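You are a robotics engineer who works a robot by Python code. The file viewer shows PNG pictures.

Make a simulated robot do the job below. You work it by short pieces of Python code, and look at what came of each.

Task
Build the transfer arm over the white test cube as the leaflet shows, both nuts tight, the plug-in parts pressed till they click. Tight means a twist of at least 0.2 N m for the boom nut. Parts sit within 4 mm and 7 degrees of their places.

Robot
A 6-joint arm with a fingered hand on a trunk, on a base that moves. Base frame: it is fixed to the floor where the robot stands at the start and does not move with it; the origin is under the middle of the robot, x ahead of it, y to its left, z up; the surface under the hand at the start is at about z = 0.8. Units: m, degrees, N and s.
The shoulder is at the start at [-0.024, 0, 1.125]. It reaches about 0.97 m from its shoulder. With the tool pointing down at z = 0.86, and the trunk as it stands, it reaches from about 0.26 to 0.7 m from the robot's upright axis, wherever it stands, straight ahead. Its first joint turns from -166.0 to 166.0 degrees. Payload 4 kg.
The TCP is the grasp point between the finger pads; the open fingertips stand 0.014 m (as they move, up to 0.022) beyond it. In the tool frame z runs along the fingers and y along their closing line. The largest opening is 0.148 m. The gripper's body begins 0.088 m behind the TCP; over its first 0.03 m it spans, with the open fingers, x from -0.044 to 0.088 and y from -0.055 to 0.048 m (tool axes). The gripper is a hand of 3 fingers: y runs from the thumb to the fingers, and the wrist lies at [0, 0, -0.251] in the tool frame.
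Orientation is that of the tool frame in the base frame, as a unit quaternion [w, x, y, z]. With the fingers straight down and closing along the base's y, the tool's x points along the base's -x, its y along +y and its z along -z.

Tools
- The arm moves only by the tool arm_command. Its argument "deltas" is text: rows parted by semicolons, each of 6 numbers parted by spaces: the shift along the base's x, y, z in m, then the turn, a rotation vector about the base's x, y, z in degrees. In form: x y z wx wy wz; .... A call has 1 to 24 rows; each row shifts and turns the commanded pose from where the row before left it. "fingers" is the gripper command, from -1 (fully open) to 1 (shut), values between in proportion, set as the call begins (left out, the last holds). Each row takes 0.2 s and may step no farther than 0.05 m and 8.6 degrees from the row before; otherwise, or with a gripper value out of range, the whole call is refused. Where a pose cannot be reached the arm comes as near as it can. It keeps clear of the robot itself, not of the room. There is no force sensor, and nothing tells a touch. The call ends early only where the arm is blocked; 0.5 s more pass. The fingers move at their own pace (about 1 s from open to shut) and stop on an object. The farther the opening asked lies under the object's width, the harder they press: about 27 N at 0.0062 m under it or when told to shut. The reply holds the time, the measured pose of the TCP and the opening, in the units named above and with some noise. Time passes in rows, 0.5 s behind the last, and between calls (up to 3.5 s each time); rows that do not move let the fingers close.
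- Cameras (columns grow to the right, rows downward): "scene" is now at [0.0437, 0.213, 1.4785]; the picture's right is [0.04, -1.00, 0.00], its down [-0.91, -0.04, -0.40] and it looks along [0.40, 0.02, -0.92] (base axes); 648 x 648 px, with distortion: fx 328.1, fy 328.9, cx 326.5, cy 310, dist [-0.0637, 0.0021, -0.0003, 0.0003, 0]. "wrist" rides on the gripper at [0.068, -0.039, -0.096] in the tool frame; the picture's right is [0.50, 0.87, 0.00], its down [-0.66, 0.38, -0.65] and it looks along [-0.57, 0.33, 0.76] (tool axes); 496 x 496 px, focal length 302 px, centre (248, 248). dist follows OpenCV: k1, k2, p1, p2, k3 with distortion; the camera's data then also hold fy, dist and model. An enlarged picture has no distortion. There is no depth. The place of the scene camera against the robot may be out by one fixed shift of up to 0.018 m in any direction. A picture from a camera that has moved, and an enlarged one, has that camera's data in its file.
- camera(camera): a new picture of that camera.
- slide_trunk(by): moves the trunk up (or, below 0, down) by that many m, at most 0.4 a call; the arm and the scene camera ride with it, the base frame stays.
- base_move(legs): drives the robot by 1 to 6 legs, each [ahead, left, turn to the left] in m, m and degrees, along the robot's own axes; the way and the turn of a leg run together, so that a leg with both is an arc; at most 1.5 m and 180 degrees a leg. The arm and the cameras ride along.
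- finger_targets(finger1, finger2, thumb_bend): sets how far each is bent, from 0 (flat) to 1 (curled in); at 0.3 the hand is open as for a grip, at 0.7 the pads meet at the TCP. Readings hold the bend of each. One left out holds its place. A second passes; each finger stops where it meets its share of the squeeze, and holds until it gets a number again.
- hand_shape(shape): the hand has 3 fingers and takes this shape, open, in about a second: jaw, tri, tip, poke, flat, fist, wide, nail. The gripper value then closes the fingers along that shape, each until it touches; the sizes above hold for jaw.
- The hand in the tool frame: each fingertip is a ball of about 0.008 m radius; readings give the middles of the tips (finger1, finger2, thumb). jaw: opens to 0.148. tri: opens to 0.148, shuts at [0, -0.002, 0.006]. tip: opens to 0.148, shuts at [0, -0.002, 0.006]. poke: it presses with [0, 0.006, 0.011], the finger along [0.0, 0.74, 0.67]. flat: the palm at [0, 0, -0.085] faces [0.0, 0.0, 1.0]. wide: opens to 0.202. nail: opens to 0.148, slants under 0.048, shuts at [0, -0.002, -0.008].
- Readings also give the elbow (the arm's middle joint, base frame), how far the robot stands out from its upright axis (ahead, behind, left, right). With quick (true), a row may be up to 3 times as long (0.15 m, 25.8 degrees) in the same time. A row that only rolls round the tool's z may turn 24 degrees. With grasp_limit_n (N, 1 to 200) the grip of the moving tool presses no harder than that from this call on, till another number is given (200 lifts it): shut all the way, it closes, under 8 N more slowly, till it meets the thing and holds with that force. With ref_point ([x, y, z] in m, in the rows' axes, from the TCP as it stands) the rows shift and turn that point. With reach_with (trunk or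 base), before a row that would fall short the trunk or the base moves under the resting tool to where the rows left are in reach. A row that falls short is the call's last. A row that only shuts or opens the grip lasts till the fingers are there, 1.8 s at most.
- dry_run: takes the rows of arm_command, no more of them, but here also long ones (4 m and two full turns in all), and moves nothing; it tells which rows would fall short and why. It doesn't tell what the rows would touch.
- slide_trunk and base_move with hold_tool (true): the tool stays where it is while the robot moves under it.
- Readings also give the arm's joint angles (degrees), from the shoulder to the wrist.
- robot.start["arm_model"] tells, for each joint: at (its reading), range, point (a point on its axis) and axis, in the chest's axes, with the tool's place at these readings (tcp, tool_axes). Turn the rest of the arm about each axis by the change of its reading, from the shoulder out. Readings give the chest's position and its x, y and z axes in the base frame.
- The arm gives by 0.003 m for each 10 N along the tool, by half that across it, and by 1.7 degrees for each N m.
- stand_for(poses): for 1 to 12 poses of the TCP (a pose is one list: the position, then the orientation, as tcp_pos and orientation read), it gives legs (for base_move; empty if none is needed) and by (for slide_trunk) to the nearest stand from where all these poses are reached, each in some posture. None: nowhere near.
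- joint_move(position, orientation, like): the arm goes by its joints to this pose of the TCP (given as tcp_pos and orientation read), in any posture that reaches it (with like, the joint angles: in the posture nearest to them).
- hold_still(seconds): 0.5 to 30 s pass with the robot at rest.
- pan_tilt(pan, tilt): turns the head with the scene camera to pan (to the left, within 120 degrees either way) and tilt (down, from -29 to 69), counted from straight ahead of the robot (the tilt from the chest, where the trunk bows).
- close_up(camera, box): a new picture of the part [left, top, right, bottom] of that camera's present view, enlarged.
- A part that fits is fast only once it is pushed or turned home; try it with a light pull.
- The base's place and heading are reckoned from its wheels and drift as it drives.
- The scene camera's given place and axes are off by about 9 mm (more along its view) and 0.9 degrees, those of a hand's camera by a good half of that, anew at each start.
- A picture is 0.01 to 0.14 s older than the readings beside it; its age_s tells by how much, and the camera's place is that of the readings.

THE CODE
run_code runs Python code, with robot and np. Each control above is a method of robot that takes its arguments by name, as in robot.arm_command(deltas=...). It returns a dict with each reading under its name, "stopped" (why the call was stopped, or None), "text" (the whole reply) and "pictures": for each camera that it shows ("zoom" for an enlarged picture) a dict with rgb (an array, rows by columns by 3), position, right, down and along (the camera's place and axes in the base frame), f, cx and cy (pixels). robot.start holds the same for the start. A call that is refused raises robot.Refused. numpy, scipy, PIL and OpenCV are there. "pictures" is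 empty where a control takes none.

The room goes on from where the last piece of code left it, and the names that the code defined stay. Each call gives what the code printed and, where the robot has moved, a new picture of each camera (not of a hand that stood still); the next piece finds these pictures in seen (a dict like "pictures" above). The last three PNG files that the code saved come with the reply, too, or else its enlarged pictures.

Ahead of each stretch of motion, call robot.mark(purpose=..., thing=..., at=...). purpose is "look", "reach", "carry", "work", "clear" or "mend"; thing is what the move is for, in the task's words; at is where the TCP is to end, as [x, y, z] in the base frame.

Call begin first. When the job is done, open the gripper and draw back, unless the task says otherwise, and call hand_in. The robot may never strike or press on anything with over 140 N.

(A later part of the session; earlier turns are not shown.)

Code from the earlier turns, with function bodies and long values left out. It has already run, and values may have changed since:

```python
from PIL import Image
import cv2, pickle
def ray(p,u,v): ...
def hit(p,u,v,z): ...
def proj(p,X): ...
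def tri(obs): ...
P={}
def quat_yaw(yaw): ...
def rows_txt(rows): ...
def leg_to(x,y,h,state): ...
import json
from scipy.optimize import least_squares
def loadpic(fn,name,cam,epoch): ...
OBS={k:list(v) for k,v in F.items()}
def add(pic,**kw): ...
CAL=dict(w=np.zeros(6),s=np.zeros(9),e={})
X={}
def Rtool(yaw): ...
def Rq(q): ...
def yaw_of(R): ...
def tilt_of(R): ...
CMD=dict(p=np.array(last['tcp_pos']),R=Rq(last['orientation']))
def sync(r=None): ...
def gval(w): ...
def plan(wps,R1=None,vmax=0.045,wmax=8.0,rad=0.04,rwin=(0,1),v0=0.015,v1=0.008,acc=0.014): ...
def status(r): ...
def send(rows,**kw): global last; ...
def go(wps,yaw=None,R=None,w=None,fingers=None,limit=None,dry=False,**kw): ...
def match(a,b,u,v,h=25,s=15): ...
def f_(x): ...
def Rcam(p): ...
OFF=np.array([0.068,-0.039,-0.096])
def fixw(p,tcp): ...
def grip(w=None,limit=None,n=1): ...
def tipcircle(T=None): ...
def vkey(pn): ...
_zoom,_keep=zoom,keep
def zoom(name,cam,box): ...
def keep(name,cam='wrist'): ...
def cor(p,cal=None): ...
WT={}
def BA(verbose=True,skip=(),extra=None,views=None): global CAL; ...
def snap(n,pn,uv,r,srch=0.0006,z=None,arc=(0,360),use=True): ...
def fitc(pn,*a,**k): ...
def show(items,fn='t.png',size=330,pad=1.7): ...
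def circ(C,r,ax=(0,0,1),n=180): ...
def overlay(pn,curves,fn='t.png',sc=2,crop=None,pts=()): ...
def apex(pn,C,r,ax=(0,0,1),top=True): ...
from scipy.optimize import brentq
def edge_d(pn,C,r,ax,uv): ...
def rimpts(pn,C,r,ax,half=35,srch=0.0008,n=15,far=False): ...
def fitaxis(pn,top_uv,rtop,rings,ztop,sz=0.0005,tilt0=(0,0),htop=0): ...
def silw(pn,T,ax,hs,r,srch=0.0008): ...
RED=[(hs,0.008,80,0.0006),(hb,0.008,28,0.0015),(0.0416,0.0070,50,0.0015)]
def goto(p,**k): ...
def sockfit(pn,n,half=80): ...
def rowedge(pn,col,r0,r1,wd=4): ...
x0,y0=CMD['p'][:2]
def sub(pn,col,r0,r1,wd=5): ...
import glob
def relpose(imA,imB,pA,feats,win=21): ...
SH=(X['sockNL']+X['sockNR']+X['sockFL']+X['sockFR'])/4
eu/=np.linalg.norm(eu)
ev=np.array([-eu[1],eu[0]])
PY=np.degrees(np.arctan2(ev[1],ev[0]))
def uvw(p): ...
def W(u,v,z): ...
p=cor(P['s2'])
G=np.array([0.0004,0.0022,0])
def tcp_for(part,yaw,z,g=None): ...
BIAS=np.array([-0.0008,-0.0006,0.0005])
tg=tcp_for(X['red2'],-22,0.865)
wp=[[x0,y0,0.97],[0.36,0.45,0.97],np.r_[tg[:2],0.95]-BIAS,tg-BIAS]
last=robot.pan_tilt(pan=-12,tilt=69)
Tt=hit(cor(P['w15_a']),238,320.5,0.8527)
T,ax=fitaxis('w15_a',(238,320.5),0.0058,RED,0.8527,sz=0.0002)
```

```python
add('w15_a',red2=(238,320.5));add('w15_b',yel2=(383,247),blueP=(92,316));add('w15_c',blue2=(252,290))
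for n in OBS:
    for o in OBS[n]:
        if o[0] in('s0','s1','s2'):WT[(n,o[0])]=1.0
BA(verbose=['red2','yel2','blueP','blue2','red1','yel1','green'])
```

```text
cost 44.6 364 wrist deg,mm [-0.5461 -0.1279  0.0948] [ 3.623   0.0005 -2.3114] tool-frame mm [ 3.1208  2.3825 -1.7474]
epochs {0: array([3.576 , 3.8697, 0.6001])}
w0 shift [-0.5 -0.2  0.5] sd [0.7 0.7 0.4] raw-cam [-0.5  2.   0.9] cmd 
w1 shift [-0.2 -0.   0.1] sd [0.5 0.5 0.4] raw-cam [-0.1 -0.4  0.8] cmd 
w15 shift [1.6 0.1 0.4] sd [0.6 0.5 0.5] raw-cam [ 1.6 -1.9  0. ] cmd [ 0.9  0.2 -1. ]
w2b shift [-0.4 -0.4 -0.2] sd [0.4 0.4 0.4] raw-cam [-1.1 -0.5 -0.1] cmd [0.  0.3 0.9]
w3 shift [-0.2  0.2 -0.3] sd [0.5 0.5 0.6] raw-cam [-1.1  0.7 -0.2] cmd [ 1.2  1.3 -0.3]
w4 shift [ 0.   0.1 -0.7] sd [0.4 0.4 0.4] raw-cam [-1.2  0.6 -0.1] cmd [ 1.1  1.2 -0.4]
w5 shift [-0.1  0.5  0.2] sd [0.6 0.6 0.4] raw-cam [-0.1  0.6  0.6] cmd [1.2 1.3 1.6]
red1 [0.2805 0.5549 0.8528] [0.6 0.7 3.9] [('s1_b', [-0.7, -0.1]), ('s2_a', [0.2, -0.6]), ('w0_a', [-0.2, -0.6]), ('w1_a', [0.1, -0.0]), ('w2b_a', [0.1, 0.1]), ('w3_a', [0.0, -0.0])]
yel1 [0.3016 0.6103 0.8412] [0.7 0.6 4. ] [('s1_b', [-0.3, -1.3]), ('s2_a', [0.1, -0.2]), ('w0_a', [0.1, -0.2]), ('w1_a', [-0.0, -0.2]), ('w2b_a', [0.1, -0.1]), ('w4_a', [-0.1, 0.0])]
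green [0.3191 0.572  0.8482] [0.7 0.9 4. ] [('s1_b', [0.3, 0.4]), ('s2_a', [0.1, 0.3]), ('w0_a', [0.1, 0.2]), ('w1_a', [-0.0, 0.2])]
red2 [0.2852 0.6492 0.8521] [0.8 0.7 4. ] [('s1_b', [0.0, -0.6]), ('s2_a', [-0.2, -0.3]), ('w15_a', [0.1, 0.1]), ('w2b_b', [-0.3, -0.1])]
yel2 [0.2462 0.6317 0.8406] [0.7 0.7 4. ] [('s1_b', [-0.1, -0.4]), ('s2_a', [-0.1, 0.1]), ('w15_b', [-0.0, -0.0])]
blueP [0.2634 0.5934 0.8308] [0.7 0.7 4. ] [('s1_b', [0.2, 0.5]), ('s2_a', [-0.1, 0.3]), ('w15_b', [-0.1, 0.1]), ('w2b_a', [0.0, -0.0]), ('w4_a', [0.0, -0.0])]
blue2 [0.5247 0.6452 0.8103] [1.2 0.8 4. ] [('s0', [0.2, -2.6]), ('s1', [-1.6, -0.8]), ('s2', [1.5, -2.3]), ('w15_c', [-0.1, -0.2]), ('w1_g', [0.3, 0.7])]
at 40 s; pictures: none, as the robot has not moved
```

```python
def tcpv(pn): return P[pn]['tcp']+CAL['v'].get(P[pn]['view'],0)
def Gcal():
    g=P['w3_b']['Rt'].inv().apply(hit(cor(P['w3_b']),243.5,383,X['red1'][2])-tcpv('w3_b'));return np.r_[g[:2],0]
G=Gcal();print(G*1e3);BIAS=np.zeros(3)
def aim(pn,part,g=None):
    g=G if g is None else g
    d=np.array(part)-(tcpv(pn)+P[pn]['Rt'].apply(g));return d
d=aim('w15_a',X['red2']);print(d*1e3)
r=go([CMD['p']+[d[0],d[1],d[2]-0.0075]],vmax=0.015)
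zoom('w16_a','wrist',[180,150,310,280])
grip();zoom('w16_b','wrist',[198,172,288,268]);
```

```text
[0.6584 1.7954 0.    ]
[ -2.0702  -1.0123 -13.7743]
tcp [0.2844 0.6466 0.843 ] err mm [ 0.  -0.8 -0.2] yaw -22.01 tilt [ 0.11 -0.02] roterr [-0.02 -0.11 -0.01] w 0.035 stopped None
tcp [0.2844 0.6466 0.8431] err mm [ 0.  -0.8 -0.1] yaw -22.01 tilt [ 0.11 -0.02] roterr [-0.02 -0.11 -0.01] w 0.0114 stopped None
tips [[0.0107, 0.0059, 0.0052], [-0.0121, 0.0074, 0.0052], [-0.0004, -0.0103, 0.0054]] bend [0.68, 0.67, 0.68]
at 42 s; pictures: scene, wrist, 153_zoom.png, 155_zoom.png
```

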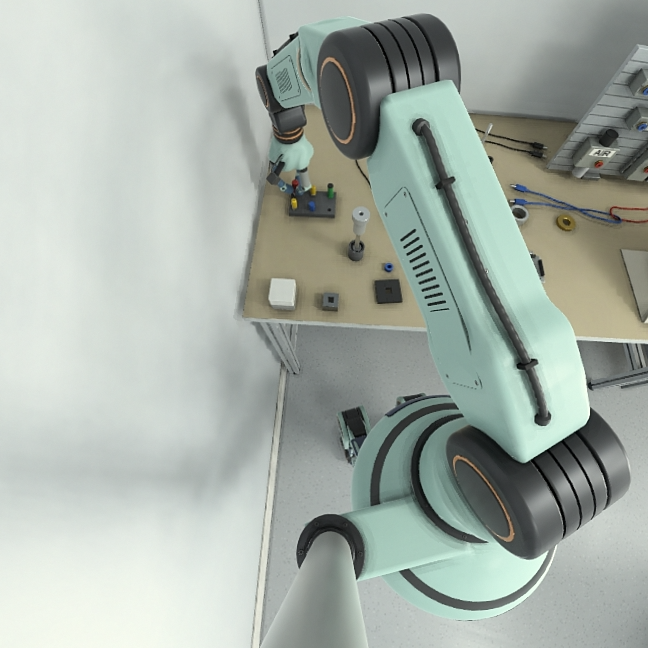

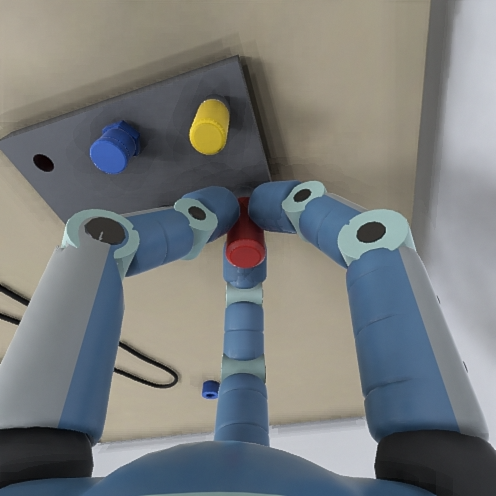

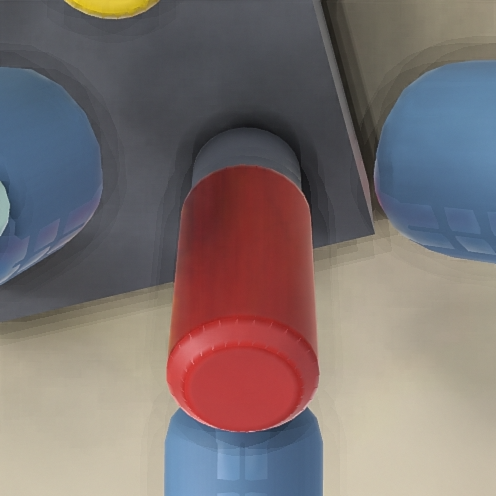

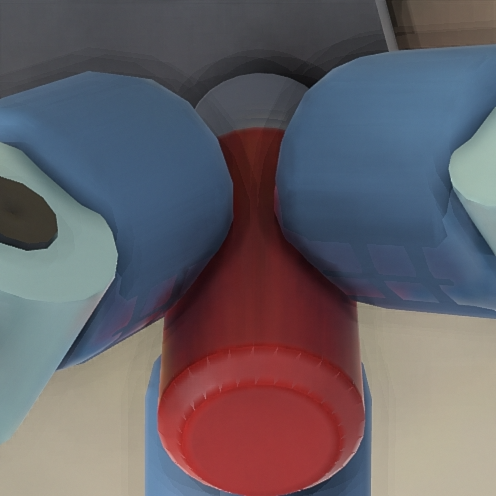

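```python
tg=tcp_for(X['sockNL'],-5,0.8735)
c=CMD['p']
wp=[[c[0],c[1],0.95],[0.36,0.45,0.975],[0.30,0.30,0.965],np.r_[tg[:2],0.95],tg]
go(wp,yaw=-5,dry=True)
robot.mark(purpose="carry", thing="red pin", at=[tg[0],tg[1],0.858])
r=go(wp,yaw=-5,rad=[0.05,0.08,0.06,0.04],rwin=(0.2,0.85),v0=0.008,v1=0.005)
zoom('w17_p','wrist',[198,172,288,268]);zoom('w17_s','wrist',[205,145,287,227]);keep('w17');
```

```text
17 every row is in reach
tcp [0.1986 0.2521 0.8745] err mm [-0.2 -0.3  1. ] yaw -5.27 tilt [-0.11  0.01] roterr [ 0.    0.11 -0.27] w 0.0114 stopped None
at 46 s; pictures: scene, wrist, 159_zoom.png, 160_zoom.png
```

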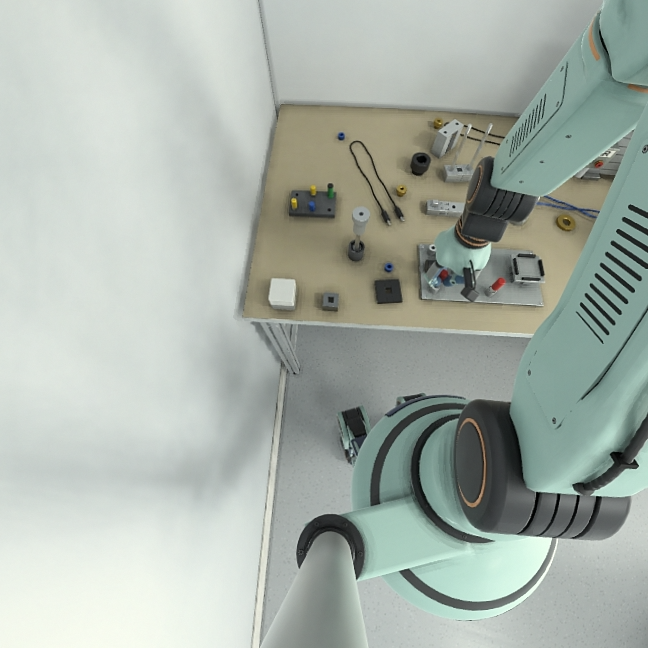

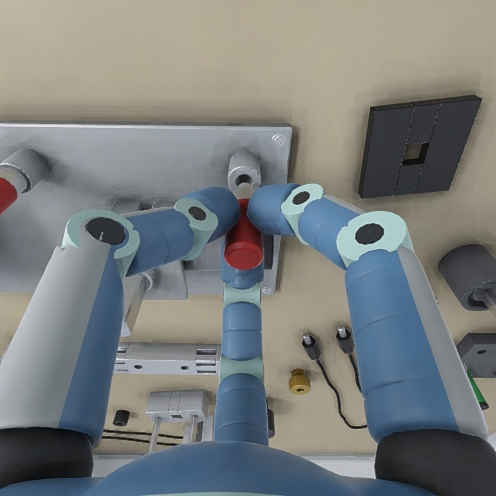

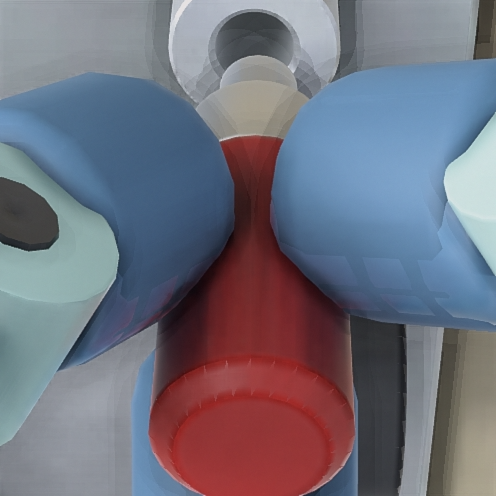

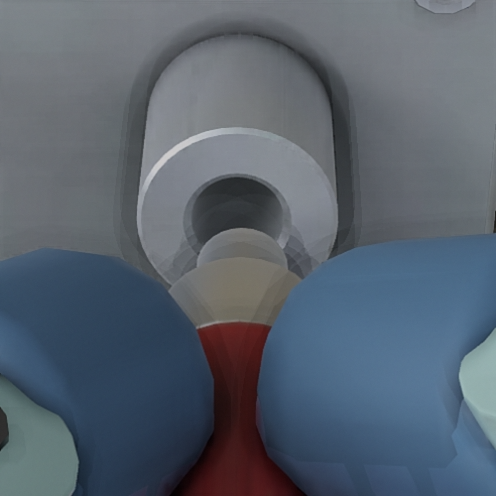

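```python
def held(pn,top_uv,prof,rbody,hs,ztop,tipuv,rt=0.0039,L=None):
    p=cor(P[pn])
    for it in range(2):
        T=hit(p,*top_uv,ztop);w_=silw(pn,T,[0,0,1],hs,rbody,0.0006).mean(1);k=rbody*1e3/np.median(w_)
        zs=p['position'][2]+(ztop-p['position'][2])*k
        if it==0: print('radii',w_,'z by size %.4f'%zs,'by grip %.4f'%ztop);ztop=(zs+ztop)/2
    T,ax=fitaxis(pn,top_uv,0.005,prof,ztop,sz=0.0001)
    h=brentq(lambda h:apex(pn,T-ax*h,rt,ax)[1]-tipuv[1],0.015,0.08);print('stem end',h,apex(pn,T-ax*h,rt,ax),tipuv)
    fl=T-ax*(T[2]-tcpv(pn)[2]+0.006);print('at finger level, tool mm',P[pn]['Rt'].inv().apply(fl-tcpv(pn))*1e3)
    return T,ax,T-ax*h
def socket(pn,n):
    C,m=sockfit(pn,n);w_=silw(pn,C,[0,0,1],[0.003,0.005,0.007,0.009],0.009,0.0006);print('socket',C,'mad',m,'radii',w_.mean(1),'lat',(w_[:,0]-w_[:,1])/2);return C
socket('w5_s','sockNR');socket('w8_s','sockNR')
T,ax,tip=held('w17_p',(252,446),RED,0.008,[0.003,0.005,0.007],P['w17_p']['tcp'][2]+0.0095,(258,55))
C=socket('w17_s','sockNL');print((C-tip)*1e3)
```

```text
socket [0.2492 0.1404 0.8252] mad 0.8653425454747903 radii [9.0825 9.09   9.09   9.12  ] lat [0.2325 0.24   0.18   0.195 ]
socket [0.2492 0.1408 0.8252] mad 0.209992671953133 radii [9.075  9.03   9.0675 9.06  ] lat [-0.015   0.      0.0075  0.    ]
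radii [8.24   8.18   8.1725] z by size 0.8859 by grip 0.8840
top-tcp mm [ 1.7707  2.8049 10.4835] tilt deg [2.0382 0.7512] mad px 0.69
stem end 0.05101308156377085 [257.5669  55.    ] (258, 55)
at finger level, tool mm [-0.9668  2.6809  5.9867]
socket [0.1992 0.254  0.8251] mad 0.831751242223174 radii [9.1275 9.105  9.1125 9.135 ] lat [0.0225 0.015  0.0075 0.03  ]
[ 0.6767 -0.1934 -8.8817]
at 46 s; pictures: none, as the robot has not moved
```

```python
robot.mark(purpose="work", thing="red pin", at=[CMD['p'][0],CMD['p'][1],0.856])
r=go([CMD['p']+[0.0002,-0.0003,-0.005],CMD['p']+[0.0002,-0.0003,-0.014]],vmax=0.005,v0=0.005,v1=0.003,rad=0.002)
zoom('w18_s','wrist',[198,160,298,268]);print(CMD['p'],sub('w18_s',232,40,200))
```

```text
tcp [0.1988 0.2504 0.8611] err mm [-0.2 -1.7  1.6] yaw -5.27 tilt [-0.11  0.01] roterr [ 0.    0.11 -0.27] w 0.0111 stopped None
[0.199  0.2521 0.8595] [(84.6, 22), (90.0, 38), (111.3, 17), (126.4, 51), (176.0, 45)]
at 48 s; pictures: scene, wrist, 164_zoom.png
```

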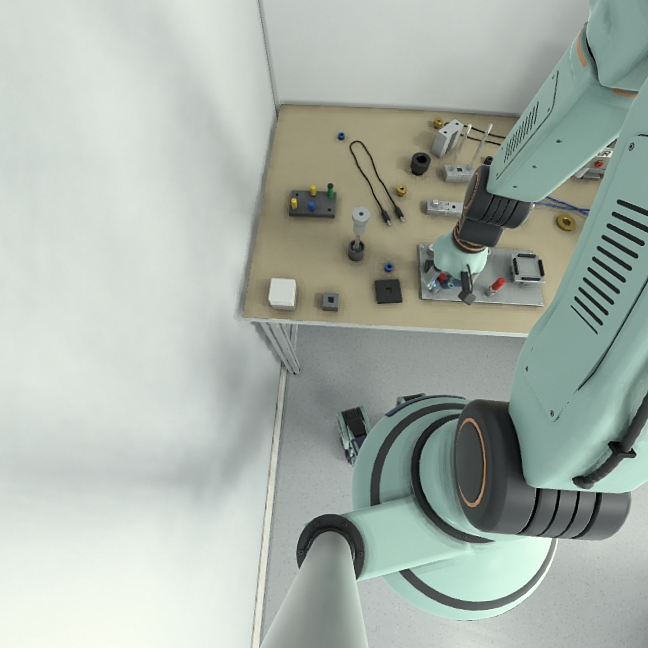

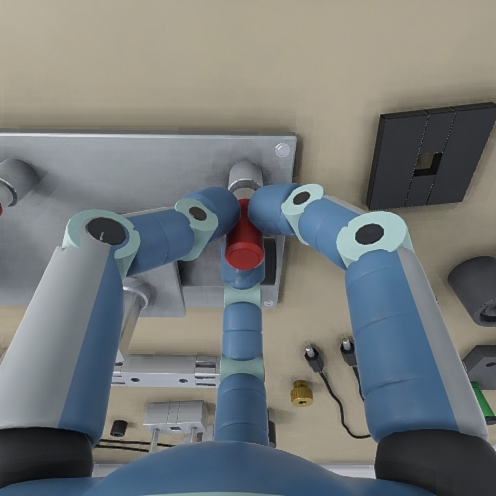

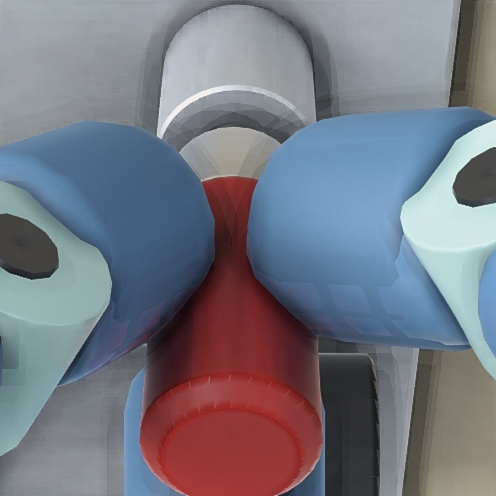

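```python
def press_check(tag,togo,col=232,over=0.005,pull=0.0013,box=[198,160,298,268]):
    c=CMD['p'].copy();zn=c[2]-togo
    go([[c[0],c[1],zn-over]],vmax=0.004)
    zoom(tag+'a_s','wrist',box);print('pressed',sub(tag+'a_s',col,40,220))
    go([[c[0],c[1],zn+pull]],vmax=0.004)
    zoom(tag+'b_s','wrist',box);print('pulled',sub(tag+'b_s',col,40,220))
press_check('w19',0.0043)
```

```text
tcp [0.1981 0.2513 0.855 ] err mm [-0.9 -0.8  4.8] yaw -5.27 tilt [0.01 0.11] roterr [ 0.11 -0.   -0.27] w 0.0118 stopped None
pressed [(109.1, 12), (114.6, 50), (131.7, 30), (180.2, 40)]
tcp [0.1965 0.2514 0.8561] err mm [-2.5 -0.7 -0.4] yaw -5.27 tilt [0. 0.] roterr [-0.    0.   -0.27] w 0.0113 stopped None
pulled [(107.1, 11), (112.8, 42), (129.5, 27), (176.7, 36)]
at 50 s; pictures: scene, wrist, 167_zoom.png, 169_zoom.png
```

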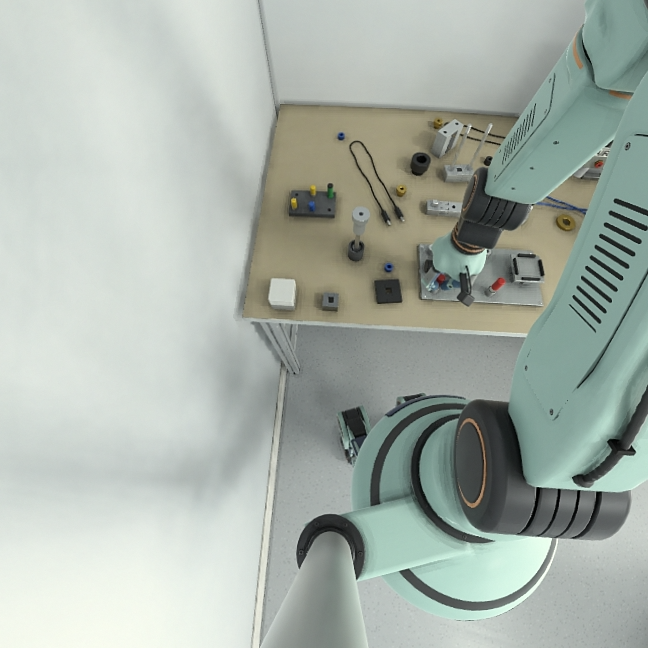

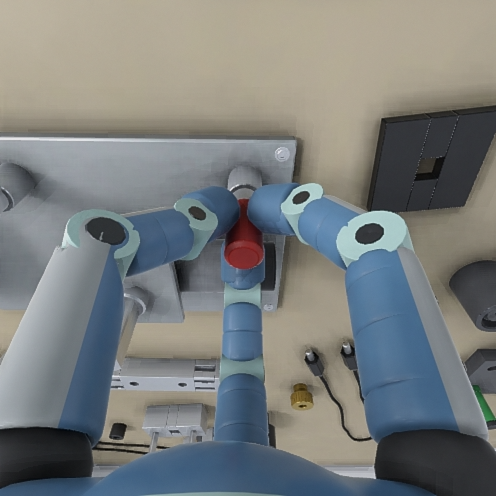

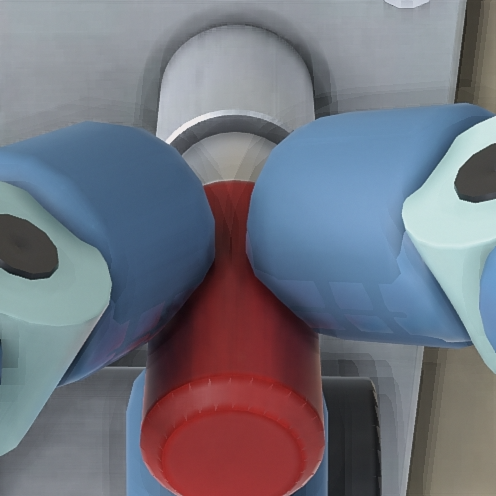

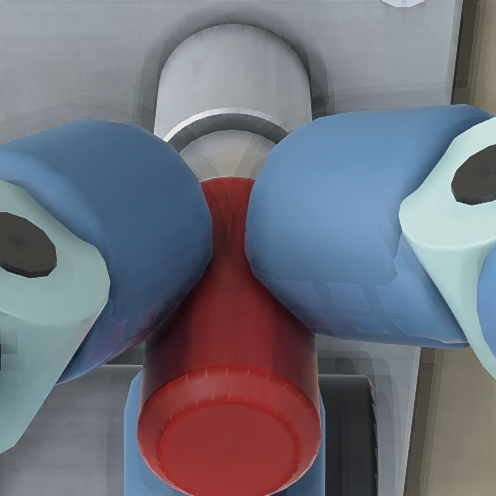

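```python
def autofeats(pn,zfun=None,n=60):
    im=P[pn]['rgb'];g=cv2.cvtColor(im,cv2.COLOR_RGB2GRAY);m=np.full(g.shape,255,np.uint8)
    cv2.fillPoly(m,[np.int32([(0,380),(40,190),(150,160),(350,160),(470,190),(496,380),(496,496),(0,496)])],0)
    cv2.fillPoly(m,[np.int32([(135,290),(205,265),(205,425),(115,425)]),np.int32([(280,265),(340,290),(360,425),(280,425)])],255)
    c=cv2.goodFeaturesToTrack(g,n,0.02,10,mask=m).reshape(-1,2)
    return [(float(u),float(v),0.812) for u,v in c]
def release(tag,w):
    a=keep(tag+'c');grip(w);b=keep(tag+'d')
    print('spring-back (deg, mm)',*relpose(a['rgb'],b['rgb'],cor(a),autofeats(tag+'c'),win=15))
robot.mark(purpose="clear", thing="red pin", at=[CMD['p'][0],CMD['p'][1],0.95])
release('w19',0.033)
zoom('w19d_s','wrist',[198,160,298,268]);print(sub('w19d_s',232,40,220))
zoom('w19d_a','wrist',[360,105,496,225]);
```

```text
tcp [0.1983 0.2509 0.8578] err mm [-0.7 -1.2  1.3] yaw -5.27 tilt [-0.11  0.01] roterr [ 0.    0.11 -0.27] w 0.0346 stopped None
tips [[0.022, 0.0117, 0.006], [-0.0222, 0.0122, 0.0057], [0.0007, -0.025, 0.0063]] bend [0.61, 0.61, 0.6]
spring-back (deg, mm) [-0.0717 -0.0131  0.0282] [0.6833 0.7911 0.8444] 0.15683175656994308
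[(95.1, 14), (100.6, 37), (116.9, 29), (162.2, 34)]
at 51 s; pictures: scene, wrist, 174_zoom.png, 175_zoom.png
```

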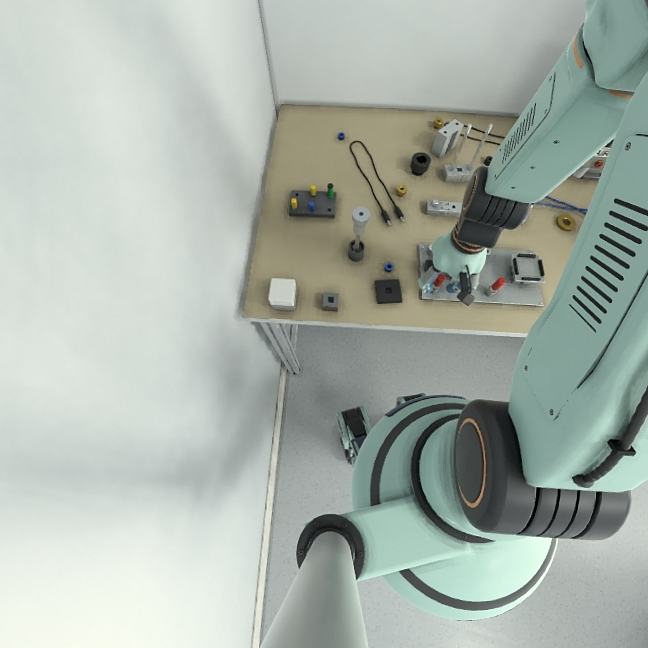

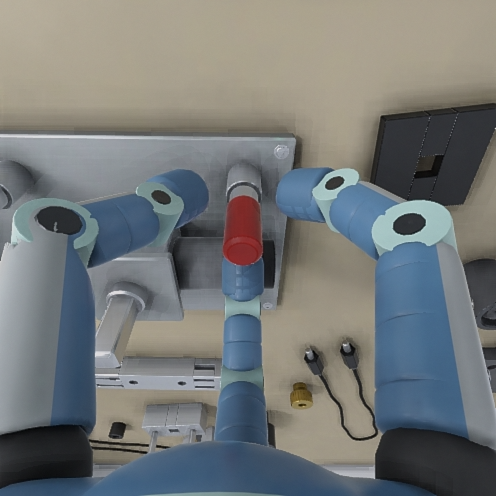

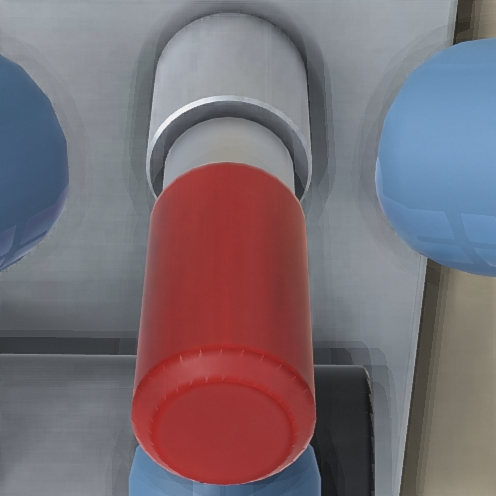

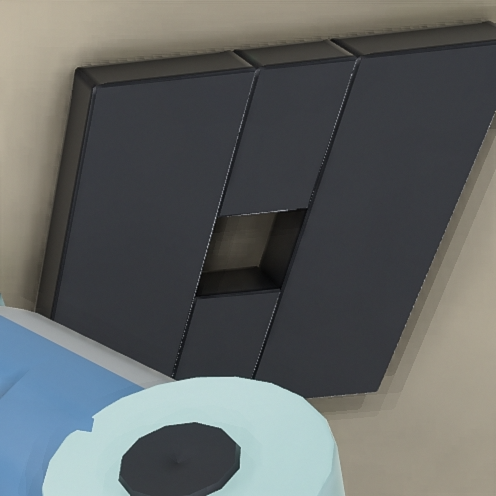

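```python
fs=sorted(glob.glob('pics/*_wrist.png'))[-8:]
ft=[(u,v,(0.805 if (u<300 and v<320) else 0.81)) for u,v,z in autofeats('w19d')]
ft=[(281,152,0.806),(296,137,0.805),(268,305,0.806),(277,307,0.805),(381,119,0.805),(420,157,0.805),(440,155,0.805),(373,207,0.805),(311,358,0.802),(349,351,0.802),(301,402,0.82),(180,383,0.817),(133,382,0.817),(118,433,0.812),(178,425,0.822),(146,406,0.797),(243,165,0.806),(172,255,0.85),(180,317,0.85)]
for f in fs:
    im=np.array(Image.open(f).convert('RGB'));print(f[5:8],json.load(open(f[:-4]+'.json'))['position'],*relpose(P['w19d']['rgb'],im,cor(P['w19d']),ft,win=15))
```

```text
156 [0.2059, 0.6355, 0.9398] [-11.4021  -0.4268  -2.2902] [-14.629    9.7926  11.3976] 18.534004415936664
161 [0.1274, 0.2189, 0.9711] [ 0.2597 -0.0445 -0.0334] [-0.4552 -0.4397 15.88  ] 0.2229654081978083
162 [0.1274, 0.2189, 0.9711] [ 0.2622 -0.043  -0.0326] [-0.4551 -0.4544 15.8895] 0.2322082449527727
165 [0.127, 0.2184, 0.9567] [-0.0209  0.0103 -0.0233] [ 0.0953 -0.7871  2.8202] 0.12989462835095367
170 [0.1264, 0.2189, 0.952] [-0.0487 -0.0075 -0.0359] [-0.7334 -0.715  -0.764 ] 0.1034375680057451
171 [0.1264, 0.2189, 0.952] [-0.0395 -0.01   -0.0368] [-0.7327 -0.7172 -0.7887] 0.09809192580763693
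173 [0.1267, 0.2183, 0.9542] [0. 0. 0.] [0. 0. 0.] 1.1368683772161603e-13
176 [0.1267, 0.2183, 0.9542] [ 0.0045 -0.0001  0.0007] [-0.0061 -0.0054  0.0013] 0.007512747723069424
at 51 s; pictures: none, as the robot has not moved
```

```python
c=CMD['p'];tg=tcp_for(X['yel1'],-21,0.857)
wp=[[c[0],c[1],0.96],[0.30,0.30,0.97],[0.36,0.45,0.97],np.r_[tg[:2],0.94],tg]
robot.mark(purpose="reach", thing="yellow pin", at=tcp_for(X['yel1'],-21,0.837).tolist())
r=go(wp,yaw=-21,rad=[0.05,0.06,0.08,0.05],rwin=(0.15,0.85))
keep('w20');zoom('w20_a','wrist',[195,160,295,260]);print(proj(cor(P['w20_a']),X['yel1']))
zoom('w20_b','wrist',[130,70,330,170]);print(proj(cor(P['w20_b']),[X['yel2'],X['blueP']]))
```

```text
tcp [0.299  0.6076 0.8571] err mm [-2.6 -0.8  0.1] yaw -21.09 tilt [ 0.07 -0.25] roterr [-0.25 -0.07 -0.09] w 0.0336 stopped None
[[250.1177 300.0895]]
[[492.2633 200.5954]
 [218.0532 256.6576]]
at 55 s; pictures: scene, wrist, 179_zoom.png, 180_zoom.png
```

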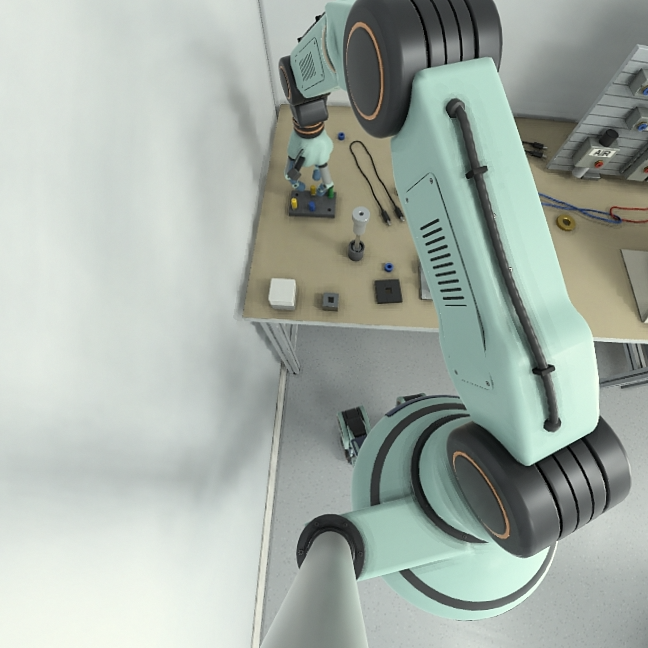

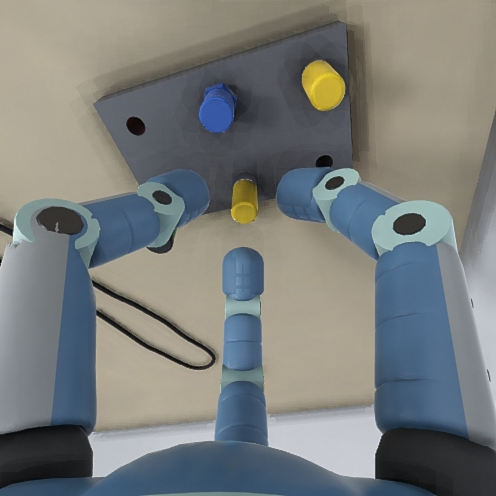

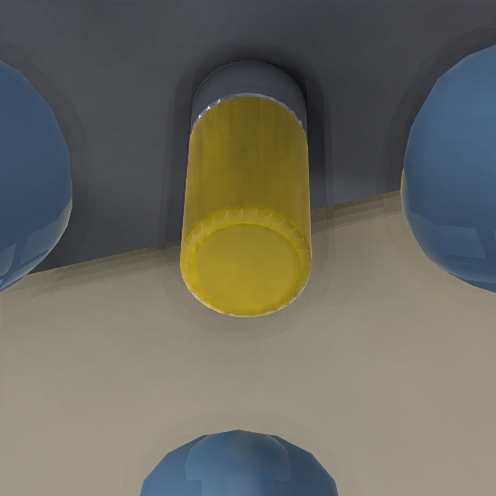

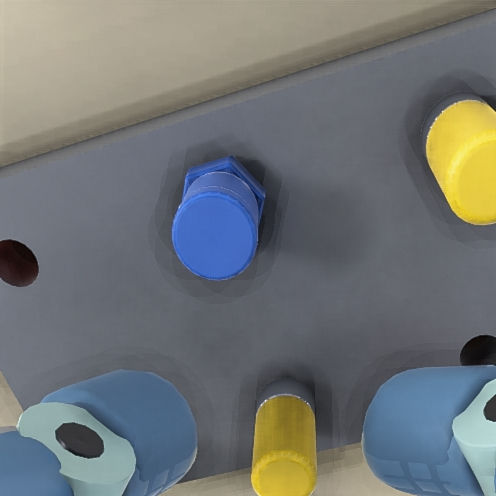

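```python
print((P['w20']['rawpos']-P['w20']['position'])*1e3)
def blend(p,free=True):
    p['read']=p.get('read',p['tcp'].copy());raw=p['rawpos']-p['Rt'].apply(OFF)
    t=(p['read']+raw+1.5*p['cmd'])/3.5 if (free and 'cmd' in p) else (p['read']+raw)/2
    p['tcp']=t;p['position']=t+p['Rt'].apply(OFF);return p
FREE=True
def zoom(name,cam,box):
    p=_zoom(name,cam,box);p['view']=vkey(name);p['cmd']=CMD['p'].copy()
    return blend(p,FREE) if cam=='wrist' else p
def keep(name,cam='wrist'):
    p=_keep(name,cam);p['view']=vkey(name);p['cmd']=CMD['p'].copy()
    return blend(p,FREE) if cam=='wrist' else p
for k,p in P.items():
    if p['cam']=='wrist': blend(p)
add('w20_a',yel1=(246,269));add('w20_b',blueP=(215,236))
add('w16_a',red2=(242.5,388))
C,m=sockfit('w17_s','sockNL');add('w17_s',sockNL=tuple(proj(cor(P['w17_s']),C)[0]))
C,m=sockfit('w8_s','sockNR');add('w8_s',sockNR=tuple(proj(cor(P['w8_s']),C)[0]))
add('w17',screwNL=(278.5,141),boomH1=(175.5,368),boomH2=(138,367),nut1=(299.5,385),blk1=(120,421))
BA(verbose=['yel1','yel2','sockNL','sockNR','sockFL','sockFR','shaft','red1','red2'])
G=Gcal();print(G*1e3)
TY=X['yel1'];print(silw('w20_a',TY,[0,0,1],[0.003,0.006,0.009,0.012,0.022],0.006,0.0006).mean(1))
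for nm,row,r_ in [('shoulder',208,0.006),('body',97,0.006),('collar',60,0.006)]:
    h=brentq(lambda h:apex('w20_a',TY-[0,0,h],r_)[1]-row,0,0.08);print(nm,h)
print(aim('w20_a',TY)*1e3)
```

```text
[ 0.1084 -0.2636  1.5283]
cost 69.4 396 wrist deg,mm [-0.5607 -0.0746  0.005 ] [ 3.445   0.3569 -1.9985] tool-frame mm [ 2.6211  2.4656 -1.7436]
epochs {0: array([3.9362, 3.5546, 0.5981])}
w0 shift [-0.6 -0.9  0.1] sd [0.7 0.8 0.4] raw-cam [-0.3  1.   0.5] cmd 
w1 shift [-0.   0.2 -0.3] sd [0.4 0.4 0.4] raw-cam [-0.1 -0.2  0.4] cmd 
w15 shift [0.5 0.4 0.6] sd [0.5 0.4 0.5] raw-cam [ 0.8 -1.5  0.5] cmd [ 0.   0.7 -0.6]
w16 shift [0.2 0.4 0.2] sd [0.6 0.4 0.6] raw-cam [-0.4 -0.7  0.6] cmd [ 0.2  0.6 -0.1]
w17 shift [-0.6  0.1  0.3] sd [0.5 0.4 0.5] raw-cam [-0.3 -0.4  0.7] cmd [ 0.2  0.3 -0.7]
w20 shift [1.3 0.5 0.5] sd [0.5 0.4 0.6] raw-cam [-1.  -0.5  1.1] cmd [ 1.5  0.5 -0.5]
w2b shift [-0.2 -0.  -0.4] sd [0.4 0.4 0.3] raw-cam [-0.8 -0.5 -0.5] cmd [0.3 0.3 0.5]
w3 shift [-0.5 -0.2 -0.2] sd [0.5 0.5 0.6] raw-cam [-1.3 -0.1  0. ] cmd [ 1.   0.5 -0.1]
w4 shift [-0.3 -0.3 -0.3] sd [0.4 0.4 0.4] raw-cam [-1.3 -0.1  0.1] cmd [ 1.   0.5 -0.2]
w5 shift [-0.1 -0.1 -0.4] sd [0.5 0.4 0.4] raw-cam [-0.6 -0.1 -0.3] cmd [0.7 0.6 0.8]
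w8 shift [-0.  -0.1 -0. ] sd [0.5 0.4 0.6] raw-cam [-0.8  0.1 -0.6] cmd [ 0.5 -0.   0.7]
sockFL [0.287  0.2938 0.8256] [0.6 0.6 4. ] [('s0_a', [-0.0, -0.1]), ('s1_d', [-0.1, 0.1]), ('s2_b', [0.1, 0.1]), ('w0_e', [-0.0, 0.0]), ('w1_e', [-0.0, 0.0])]
red1 [0.2807 0.5549 0.8529] [0.6 0.6 3.9] [('s1_b', [-0.7, -0.1]), ('s2_a', [0.3, -0.6]), ('w0_a', [-0.2, -0.6]), ('w1_a', [0.0, -0.0]), ('w2b_a', [0.1, 0.0]), ('w3_a', [-0.0, -0.0])]
yel1 [0.3017 0.6103 0.8414] [0.6 0.6 3.9] [('s1_b', [-0.3, -1.3]), ('s2_a', [0.1, -0.3]), ('w0_a', [0.1, -0.2]), ('w1_a', [-0.0, -0.3]), ('w20_a', [0.0, 0.0]), ('w2b_a', [0.1, -0.1]), ('w4_a', [-0.1, 0.0])]
sockFR [0.3386 0.1799 0.8236] [1.3 0.7 4.3] [('s0_a', [0.1, -0.3]), ('s1_d', [0.2, 0.2]), ('s2_b', [-0.1, -0.2])]
sockNL [0.1991 0.2544 0.8254] [0.6 0.7 3.9] [('s0_a', [-0.1, 0.4]), ('s1_d', [-0.0, -0.1]), ('s2_b', [-0.2, 0.1]), ('w17_s', [-0.1, -0.1]), ('w5_b', [0.0, 0.1])]
sockNR [0.2497 0.1408 0.8256] [0.9 0.7 4.1] [('s0_a', [0.1, -0.2]), ('s1_d', [0.2, 0.0]), ('s2_b', [-0.1, -0.3]), ('w5_s', [0.0, -0.0]), ('w8_s', [-0.0, -0.0])]
shaft [0.2683 0.2174 0.8875] [1.  0.7 4.2] [('s0_a', [0.1, -0.3]), ('s1_d', [-0.2, 0.1]), ('s2_b', [0.2, 0.3])]
red2 [0.2851 0.6491 0.8524] [0.8 0.7 4. ] [('s1_b', [0.0, -0.5]), ('s2_a', [-0.1, -0.3]), ('w15_a', [0.2, 0.1]), ('w16_a', [0.0, 0.0]), ('w2b_b', [-0.4, -0.1])]
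yel2 [0.2463 0.6315 0.8408] [0.7 0.7 4. ] [('s1_b', [-0.1, -0.4]), ('s2_a', [0.0, 0.0]), ('w15_b', [0.0, -0.1])]
[0.1676 2.0046 0.    ]
[6.1125 6.1725 6.195  6.1725 6.1725]
shoulder 0.0010559616818701094
body 0.02161984749390806
collar 0.029558426904559103
[ -0.2813  -0.0104 -16.5707]
at 55 s; pictures: none, as the robot has not moved
```

```python
def blend(p,free=True):
    p['read']=p.get('read',p['tcp'].copy());raw=p['rawpos']-p['Rt'].apply(OFF)
    t=(p['read']+raw+3*p['cmd'])/5 if (free and 'cmd' in p) else (p['read']+raw)/2
    p['tcp']=t;p['position']=t+p['Rt'].apply(OFF);return p
hY=[brentq(lambda h:apex('w20_a',TY-[0,0,h],r_)[1]-row,0,0.08) for row,r_ in [(208,0.00615),(97,0.00615),(60,0.0062)]];print(hY)
YEL=[(hY[0],0.00615,80,0.0005),(hY[1],0.00615,28,0.0012),(hY[2],0.0062,45,0.0012)]
d=aim('w20_a',TY)
r=go([CMD['p']+[d[0],d[1],d[2]-0.004]],vmax=0.015)
zoom('w21_a','wrist',[198,172,288,268])
grip();zoom('w21_b','wrist',[198,172,288,268])
print(last['width'])
```

```text
[0.0008210707367615371, 0.021343154506717834, 0.029167986311795437]
tcp [0.3011 0.606  0.8365] err mm [-0.2 -2.4  0.1] yaw -21.09 tilt [ 0.07 -0.25] roterr [-0.25 -0.07 -0.09] w 0.0336 stopped None
tcp [0.3011 0.6062 0.8366] err mm [-0.2 -2.2  0.2] yaw -21.09 tilt [ 0.07 -0.25] roterr [-0.25 -0.07 -0.09] w 0.0084 stopped None
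tips [[0.0111, 0.0053, 0.0049], [-0.0092, 0.0049, 0.0044], [-0.0002, -0.0076, 0.0047]] bend [0.68, 0.69, 0.68]
0.0084
at 57 s; pictures: scene, wrist, 183_zoom.png, 185_zoom.png
```

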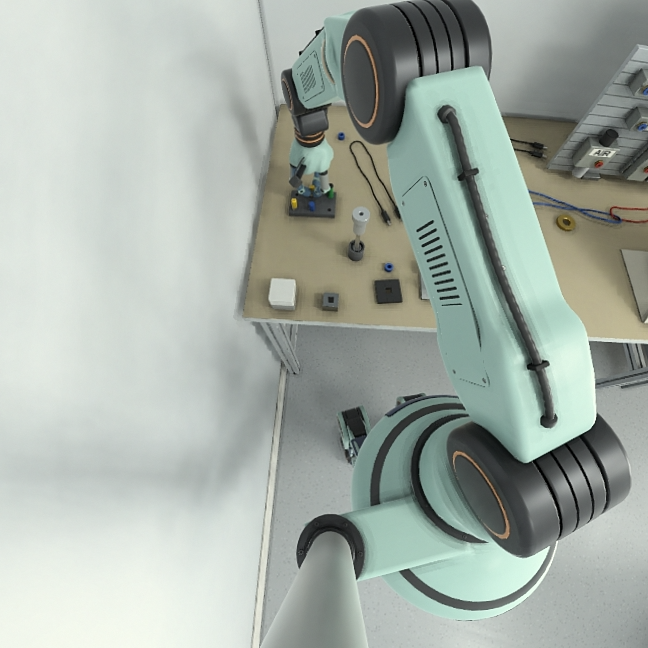

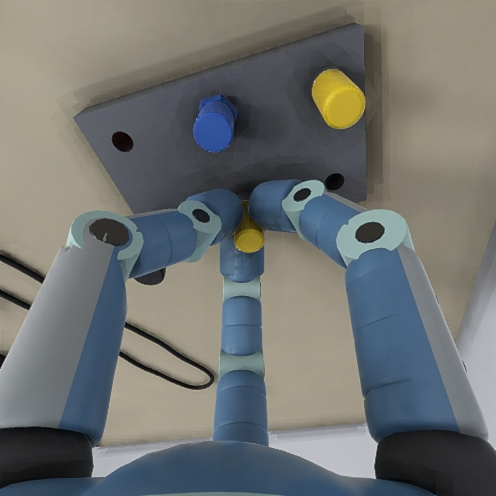

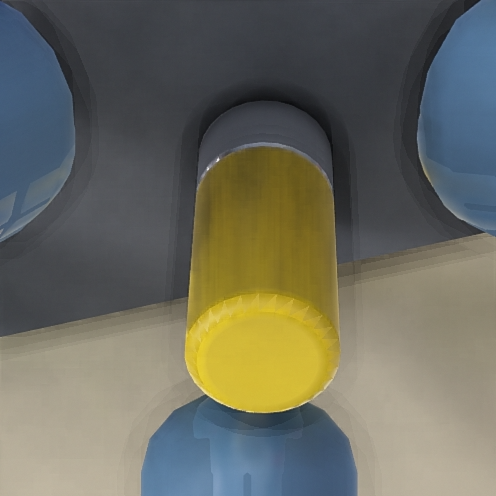

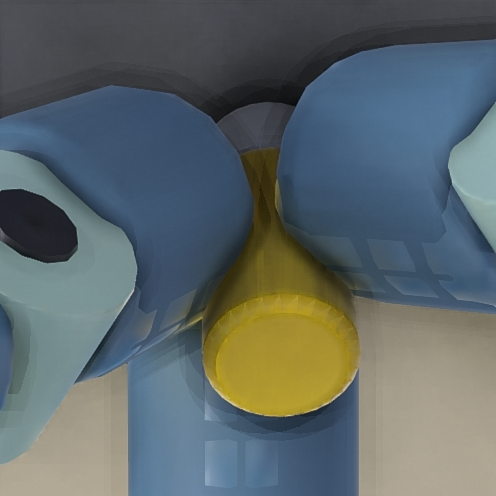

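```python
SH=(X['sockNL']+X['sockNR'])/2;eu=(X['sockNR']-X['sockNL'])[:2];eu/=np.linalg.norm(eu);ev=np.array([-eu[1],eu[0]]);SH=np.r_[SH[:2]+ev*0.0482,0.8255];PY=np.degrees(np.arctan2(ev[1],ev[0]));print(SH,PY,uvw(X['sockFL']),uvw(X['sockFR']),uvw(X['sockNR']))
X['sockFR']=W(0.062,0.0482,0.8255)
tg=tcp_for(X['sockFR'],-60,0.868)
c=CMD['p']
wp=[[c[0],c[1],0.94],[0.37,0.45,0.96],np.r_[tg[:2],0.945],tg]
robot.mark(purpose="carry", thing="yellow pin", at=[tg[0],tg[1],0.851])
r=go(wp,yaw=-60,rad=[0.05,0.08,0.05],rwin=(0.2,0.85),v0=0.008,v1=0.005)
zoom('w22_p','wrist',[198,172,288,268]);zoom('w22_s','wrist',[205,150,287,232]);keep('w22');print(last['width'])
```

```text
[0.2684 0.2172 0.8255] 23.99681737302087 [-0.0624  0.0481  0.8256] [0.0626 0.0489 0.8236] [ 0.0622 -0.0482  0.8256]
tcp [0.3362 0.1768 0.8682] err mm [ 0.2 -2.2  0.2] yaw -59.90 tilt [ 0.26 -0.02] roterr [-0.02 -0.26  0.1 ] w 0.0085 stopped None
0.0085
at 61 s; pictures: scene, wrist, 188_zoom.png, 189_zoom.png
```

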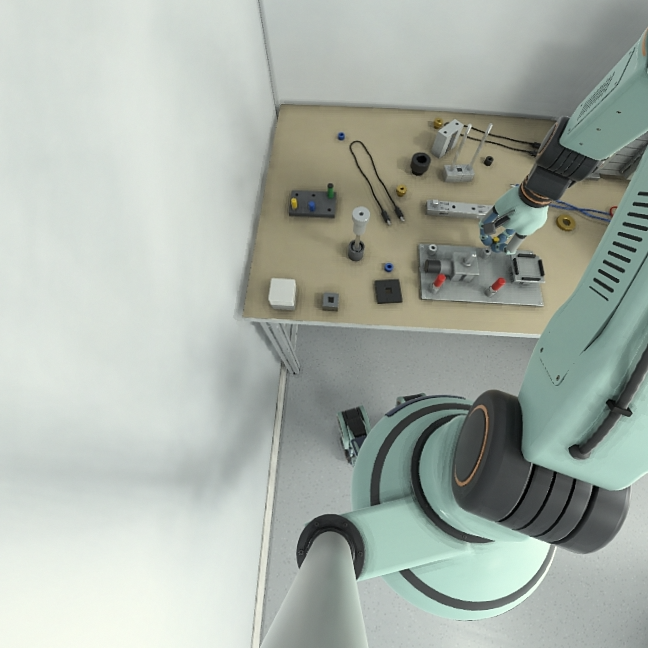

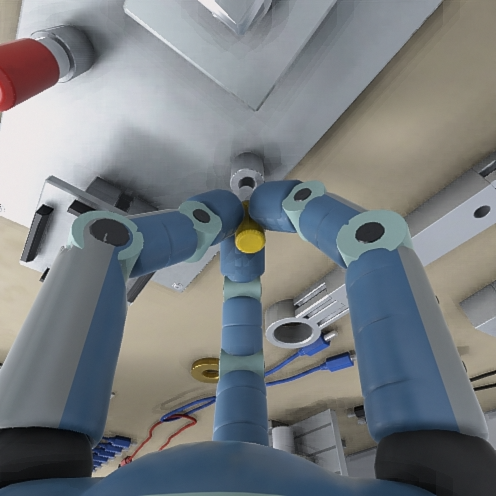

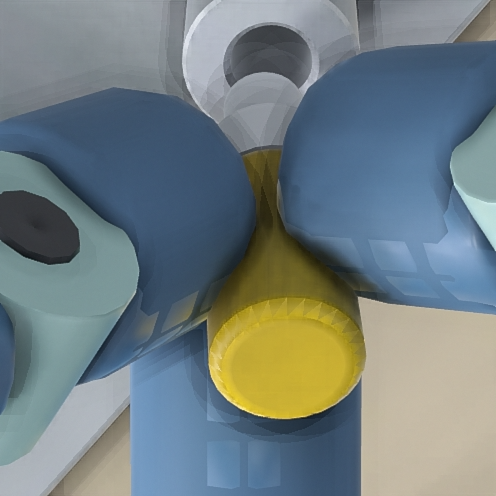

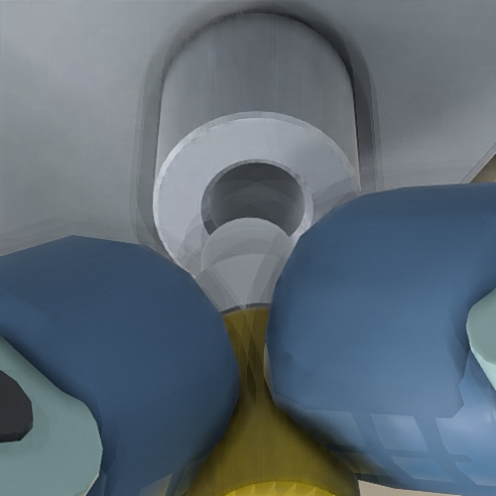

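```python
LY=hY[2]+0.00945
YEL2=[YEL[0],(hY[1],0.00615,14,0.0012),(LY,0.0039,50,0.0015)]
p=cor(P['w22_p']);zt=P['w22_p']['tcp'][2]+0.0042
T=hit(p,288,368,zt);print(silw('w22_p',T,[0,0,1],[0.002,0.003,0.004],0.00617,0.0006))
T,ax=fitaxis('w22_p',(288,368),0.005,YEL2,zt,sz=0.0001,tilt0=0.05*p['right'][:2])
tip=T-ax*LY
overlay('w22_p',[circ(T,0.0052,ax,40)]+[circ(T-ax*a,b,ax,40) for a,b,_,_ in YEL2]+[circ(T-ax*hY[2],0.0062,ax,30)],'t2.png',crop=(150,0,400,450));
C=socket('w22_s','sockFR');print((C-tip)*1e3, 'finger level',P['w22_p']['Rt'].inv().apply(T-ax*0.0102-tcpv('w22_p'))*1e3)
```

```text
[[6.185 6.395]
 [6.155 6.455]
 [6.065 6.53 ]]
top-tcp mm [2.2074 3.9475 4.2076] tilt deg [3.3415 2.7159] mad px 0.57
socket [0.338  0.1806 0.8255] mad 0.824373079086384 radii [9.18   9.135  9.1425 9.1425] lat [0.315  0.285  0.2775 0.2925]
[ 1.9116  0.2038 -8.3959] finger level [2.1963 3.1089 5.9729]
at 61 s; pictures: t2.png
```

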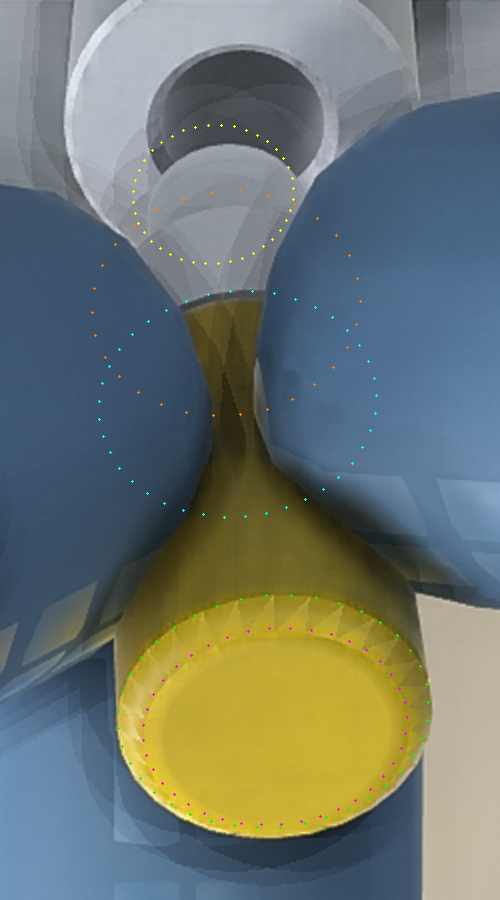

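```python
def enh(pn,box,fn,sc=5):
    t=P[pn]['rgb'][box[1]:box[3],box[0]:box[2]].astype(np.float32);t=cv2.resize(t,None,fx=sc,fy=sc,interpolation=cv2.INTER_CUBIC)
    lo,hi=np.percentile(t,[30,97]);Image.fromarray(np.clip((t-lo)/(hi-lo)*255,0,255).astype(np.uint8)).save(fn)
enh('w22_s',(170,190,330,330),'t1.png',6)
def fitaxis_m(pn,top_uv,rings,ztop,free_last=False):
    """rings: (h, r, pixel list)"""
    T=hit(cor(P[pn]),*top_uv,ztop)
    def f(x):
        a=np.array([x[0],x[1],1]);a/=np.linalg.norm(a)
        return np.concatenate([edge_d(pn,T-a*(h+(x[2] if (free_last and i==len(rings)-1) else 0)),r,a,np.array(e,float)) for i,(h,r,e) in enumerate(rings)]+[[x[2]/0.002]])
    s=least_squares(f,np.zeros(3),x_scale=[0.01,0.01,1e-3]);a=np.array([s.x[0],s.x[1],1]);a/=np.linalg.norm(a)
    print('tilt',np.degrees(a[:2]),'dL',s.x[2]*1e3,'res',np.round(s.fun,1));return T,a,s.x[2]
def conv(a,b,uv): return [tuple(proj(P[b],P[a]['position']+ray(P[a],*q)*0.15)[0]) for q in uv]
TA=hit(cor(P['w22_p']),288,368,zt);a0=np.array([0.06*p['right'][0],0.06*p['right'][1],1]);a0/=np.linalg.norm(a0)
e=rimpts('w22_s',TA-a0*(LY-0.001),0.0039,a0,55,0.0012,n=13);print(np.round(e))
T,ax,dL=fitaxis_m('w22_p',(288,368),[(hY[1],0.00615,[(265,150),(250,153)]),(LY,0.0039,conv('w22_s','w22_p',e))],zt,True)
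tip=T-ax*(LY+dL)
overlay('w22_p',[circ(T,0.0052,ax,40),circ(T-ax*hY[1],0.00615,ax,40),circ(tip,0.0039,ax,30),circ(T-ax*hY[2],0.0062,ax,30)],'t2.png',crop=(150,0,400,450));
```

```text
[[288. 236.]
 [283. 230.]
 [276. 225.]
 [268. 221.]
 [259. 218.]
 [250. 217.]
 [241. 218.]
 [232. 220.]
 [223. 224.]
 [216. 229.]
 [210. 235.]
 [200. 238.]
 [199. 246.]]
tilt [2.9625 2.2936] dL -0.9611742106639596 res [-0.2 -0.1  0.8  0.8  0.6  0.2  0.1 -0.1 -0.5 -0.6 -0.9 -1.3 -1.6  3.5  1.3 -0.5]
at 61 s; pictures: t1.png, t2.png
```

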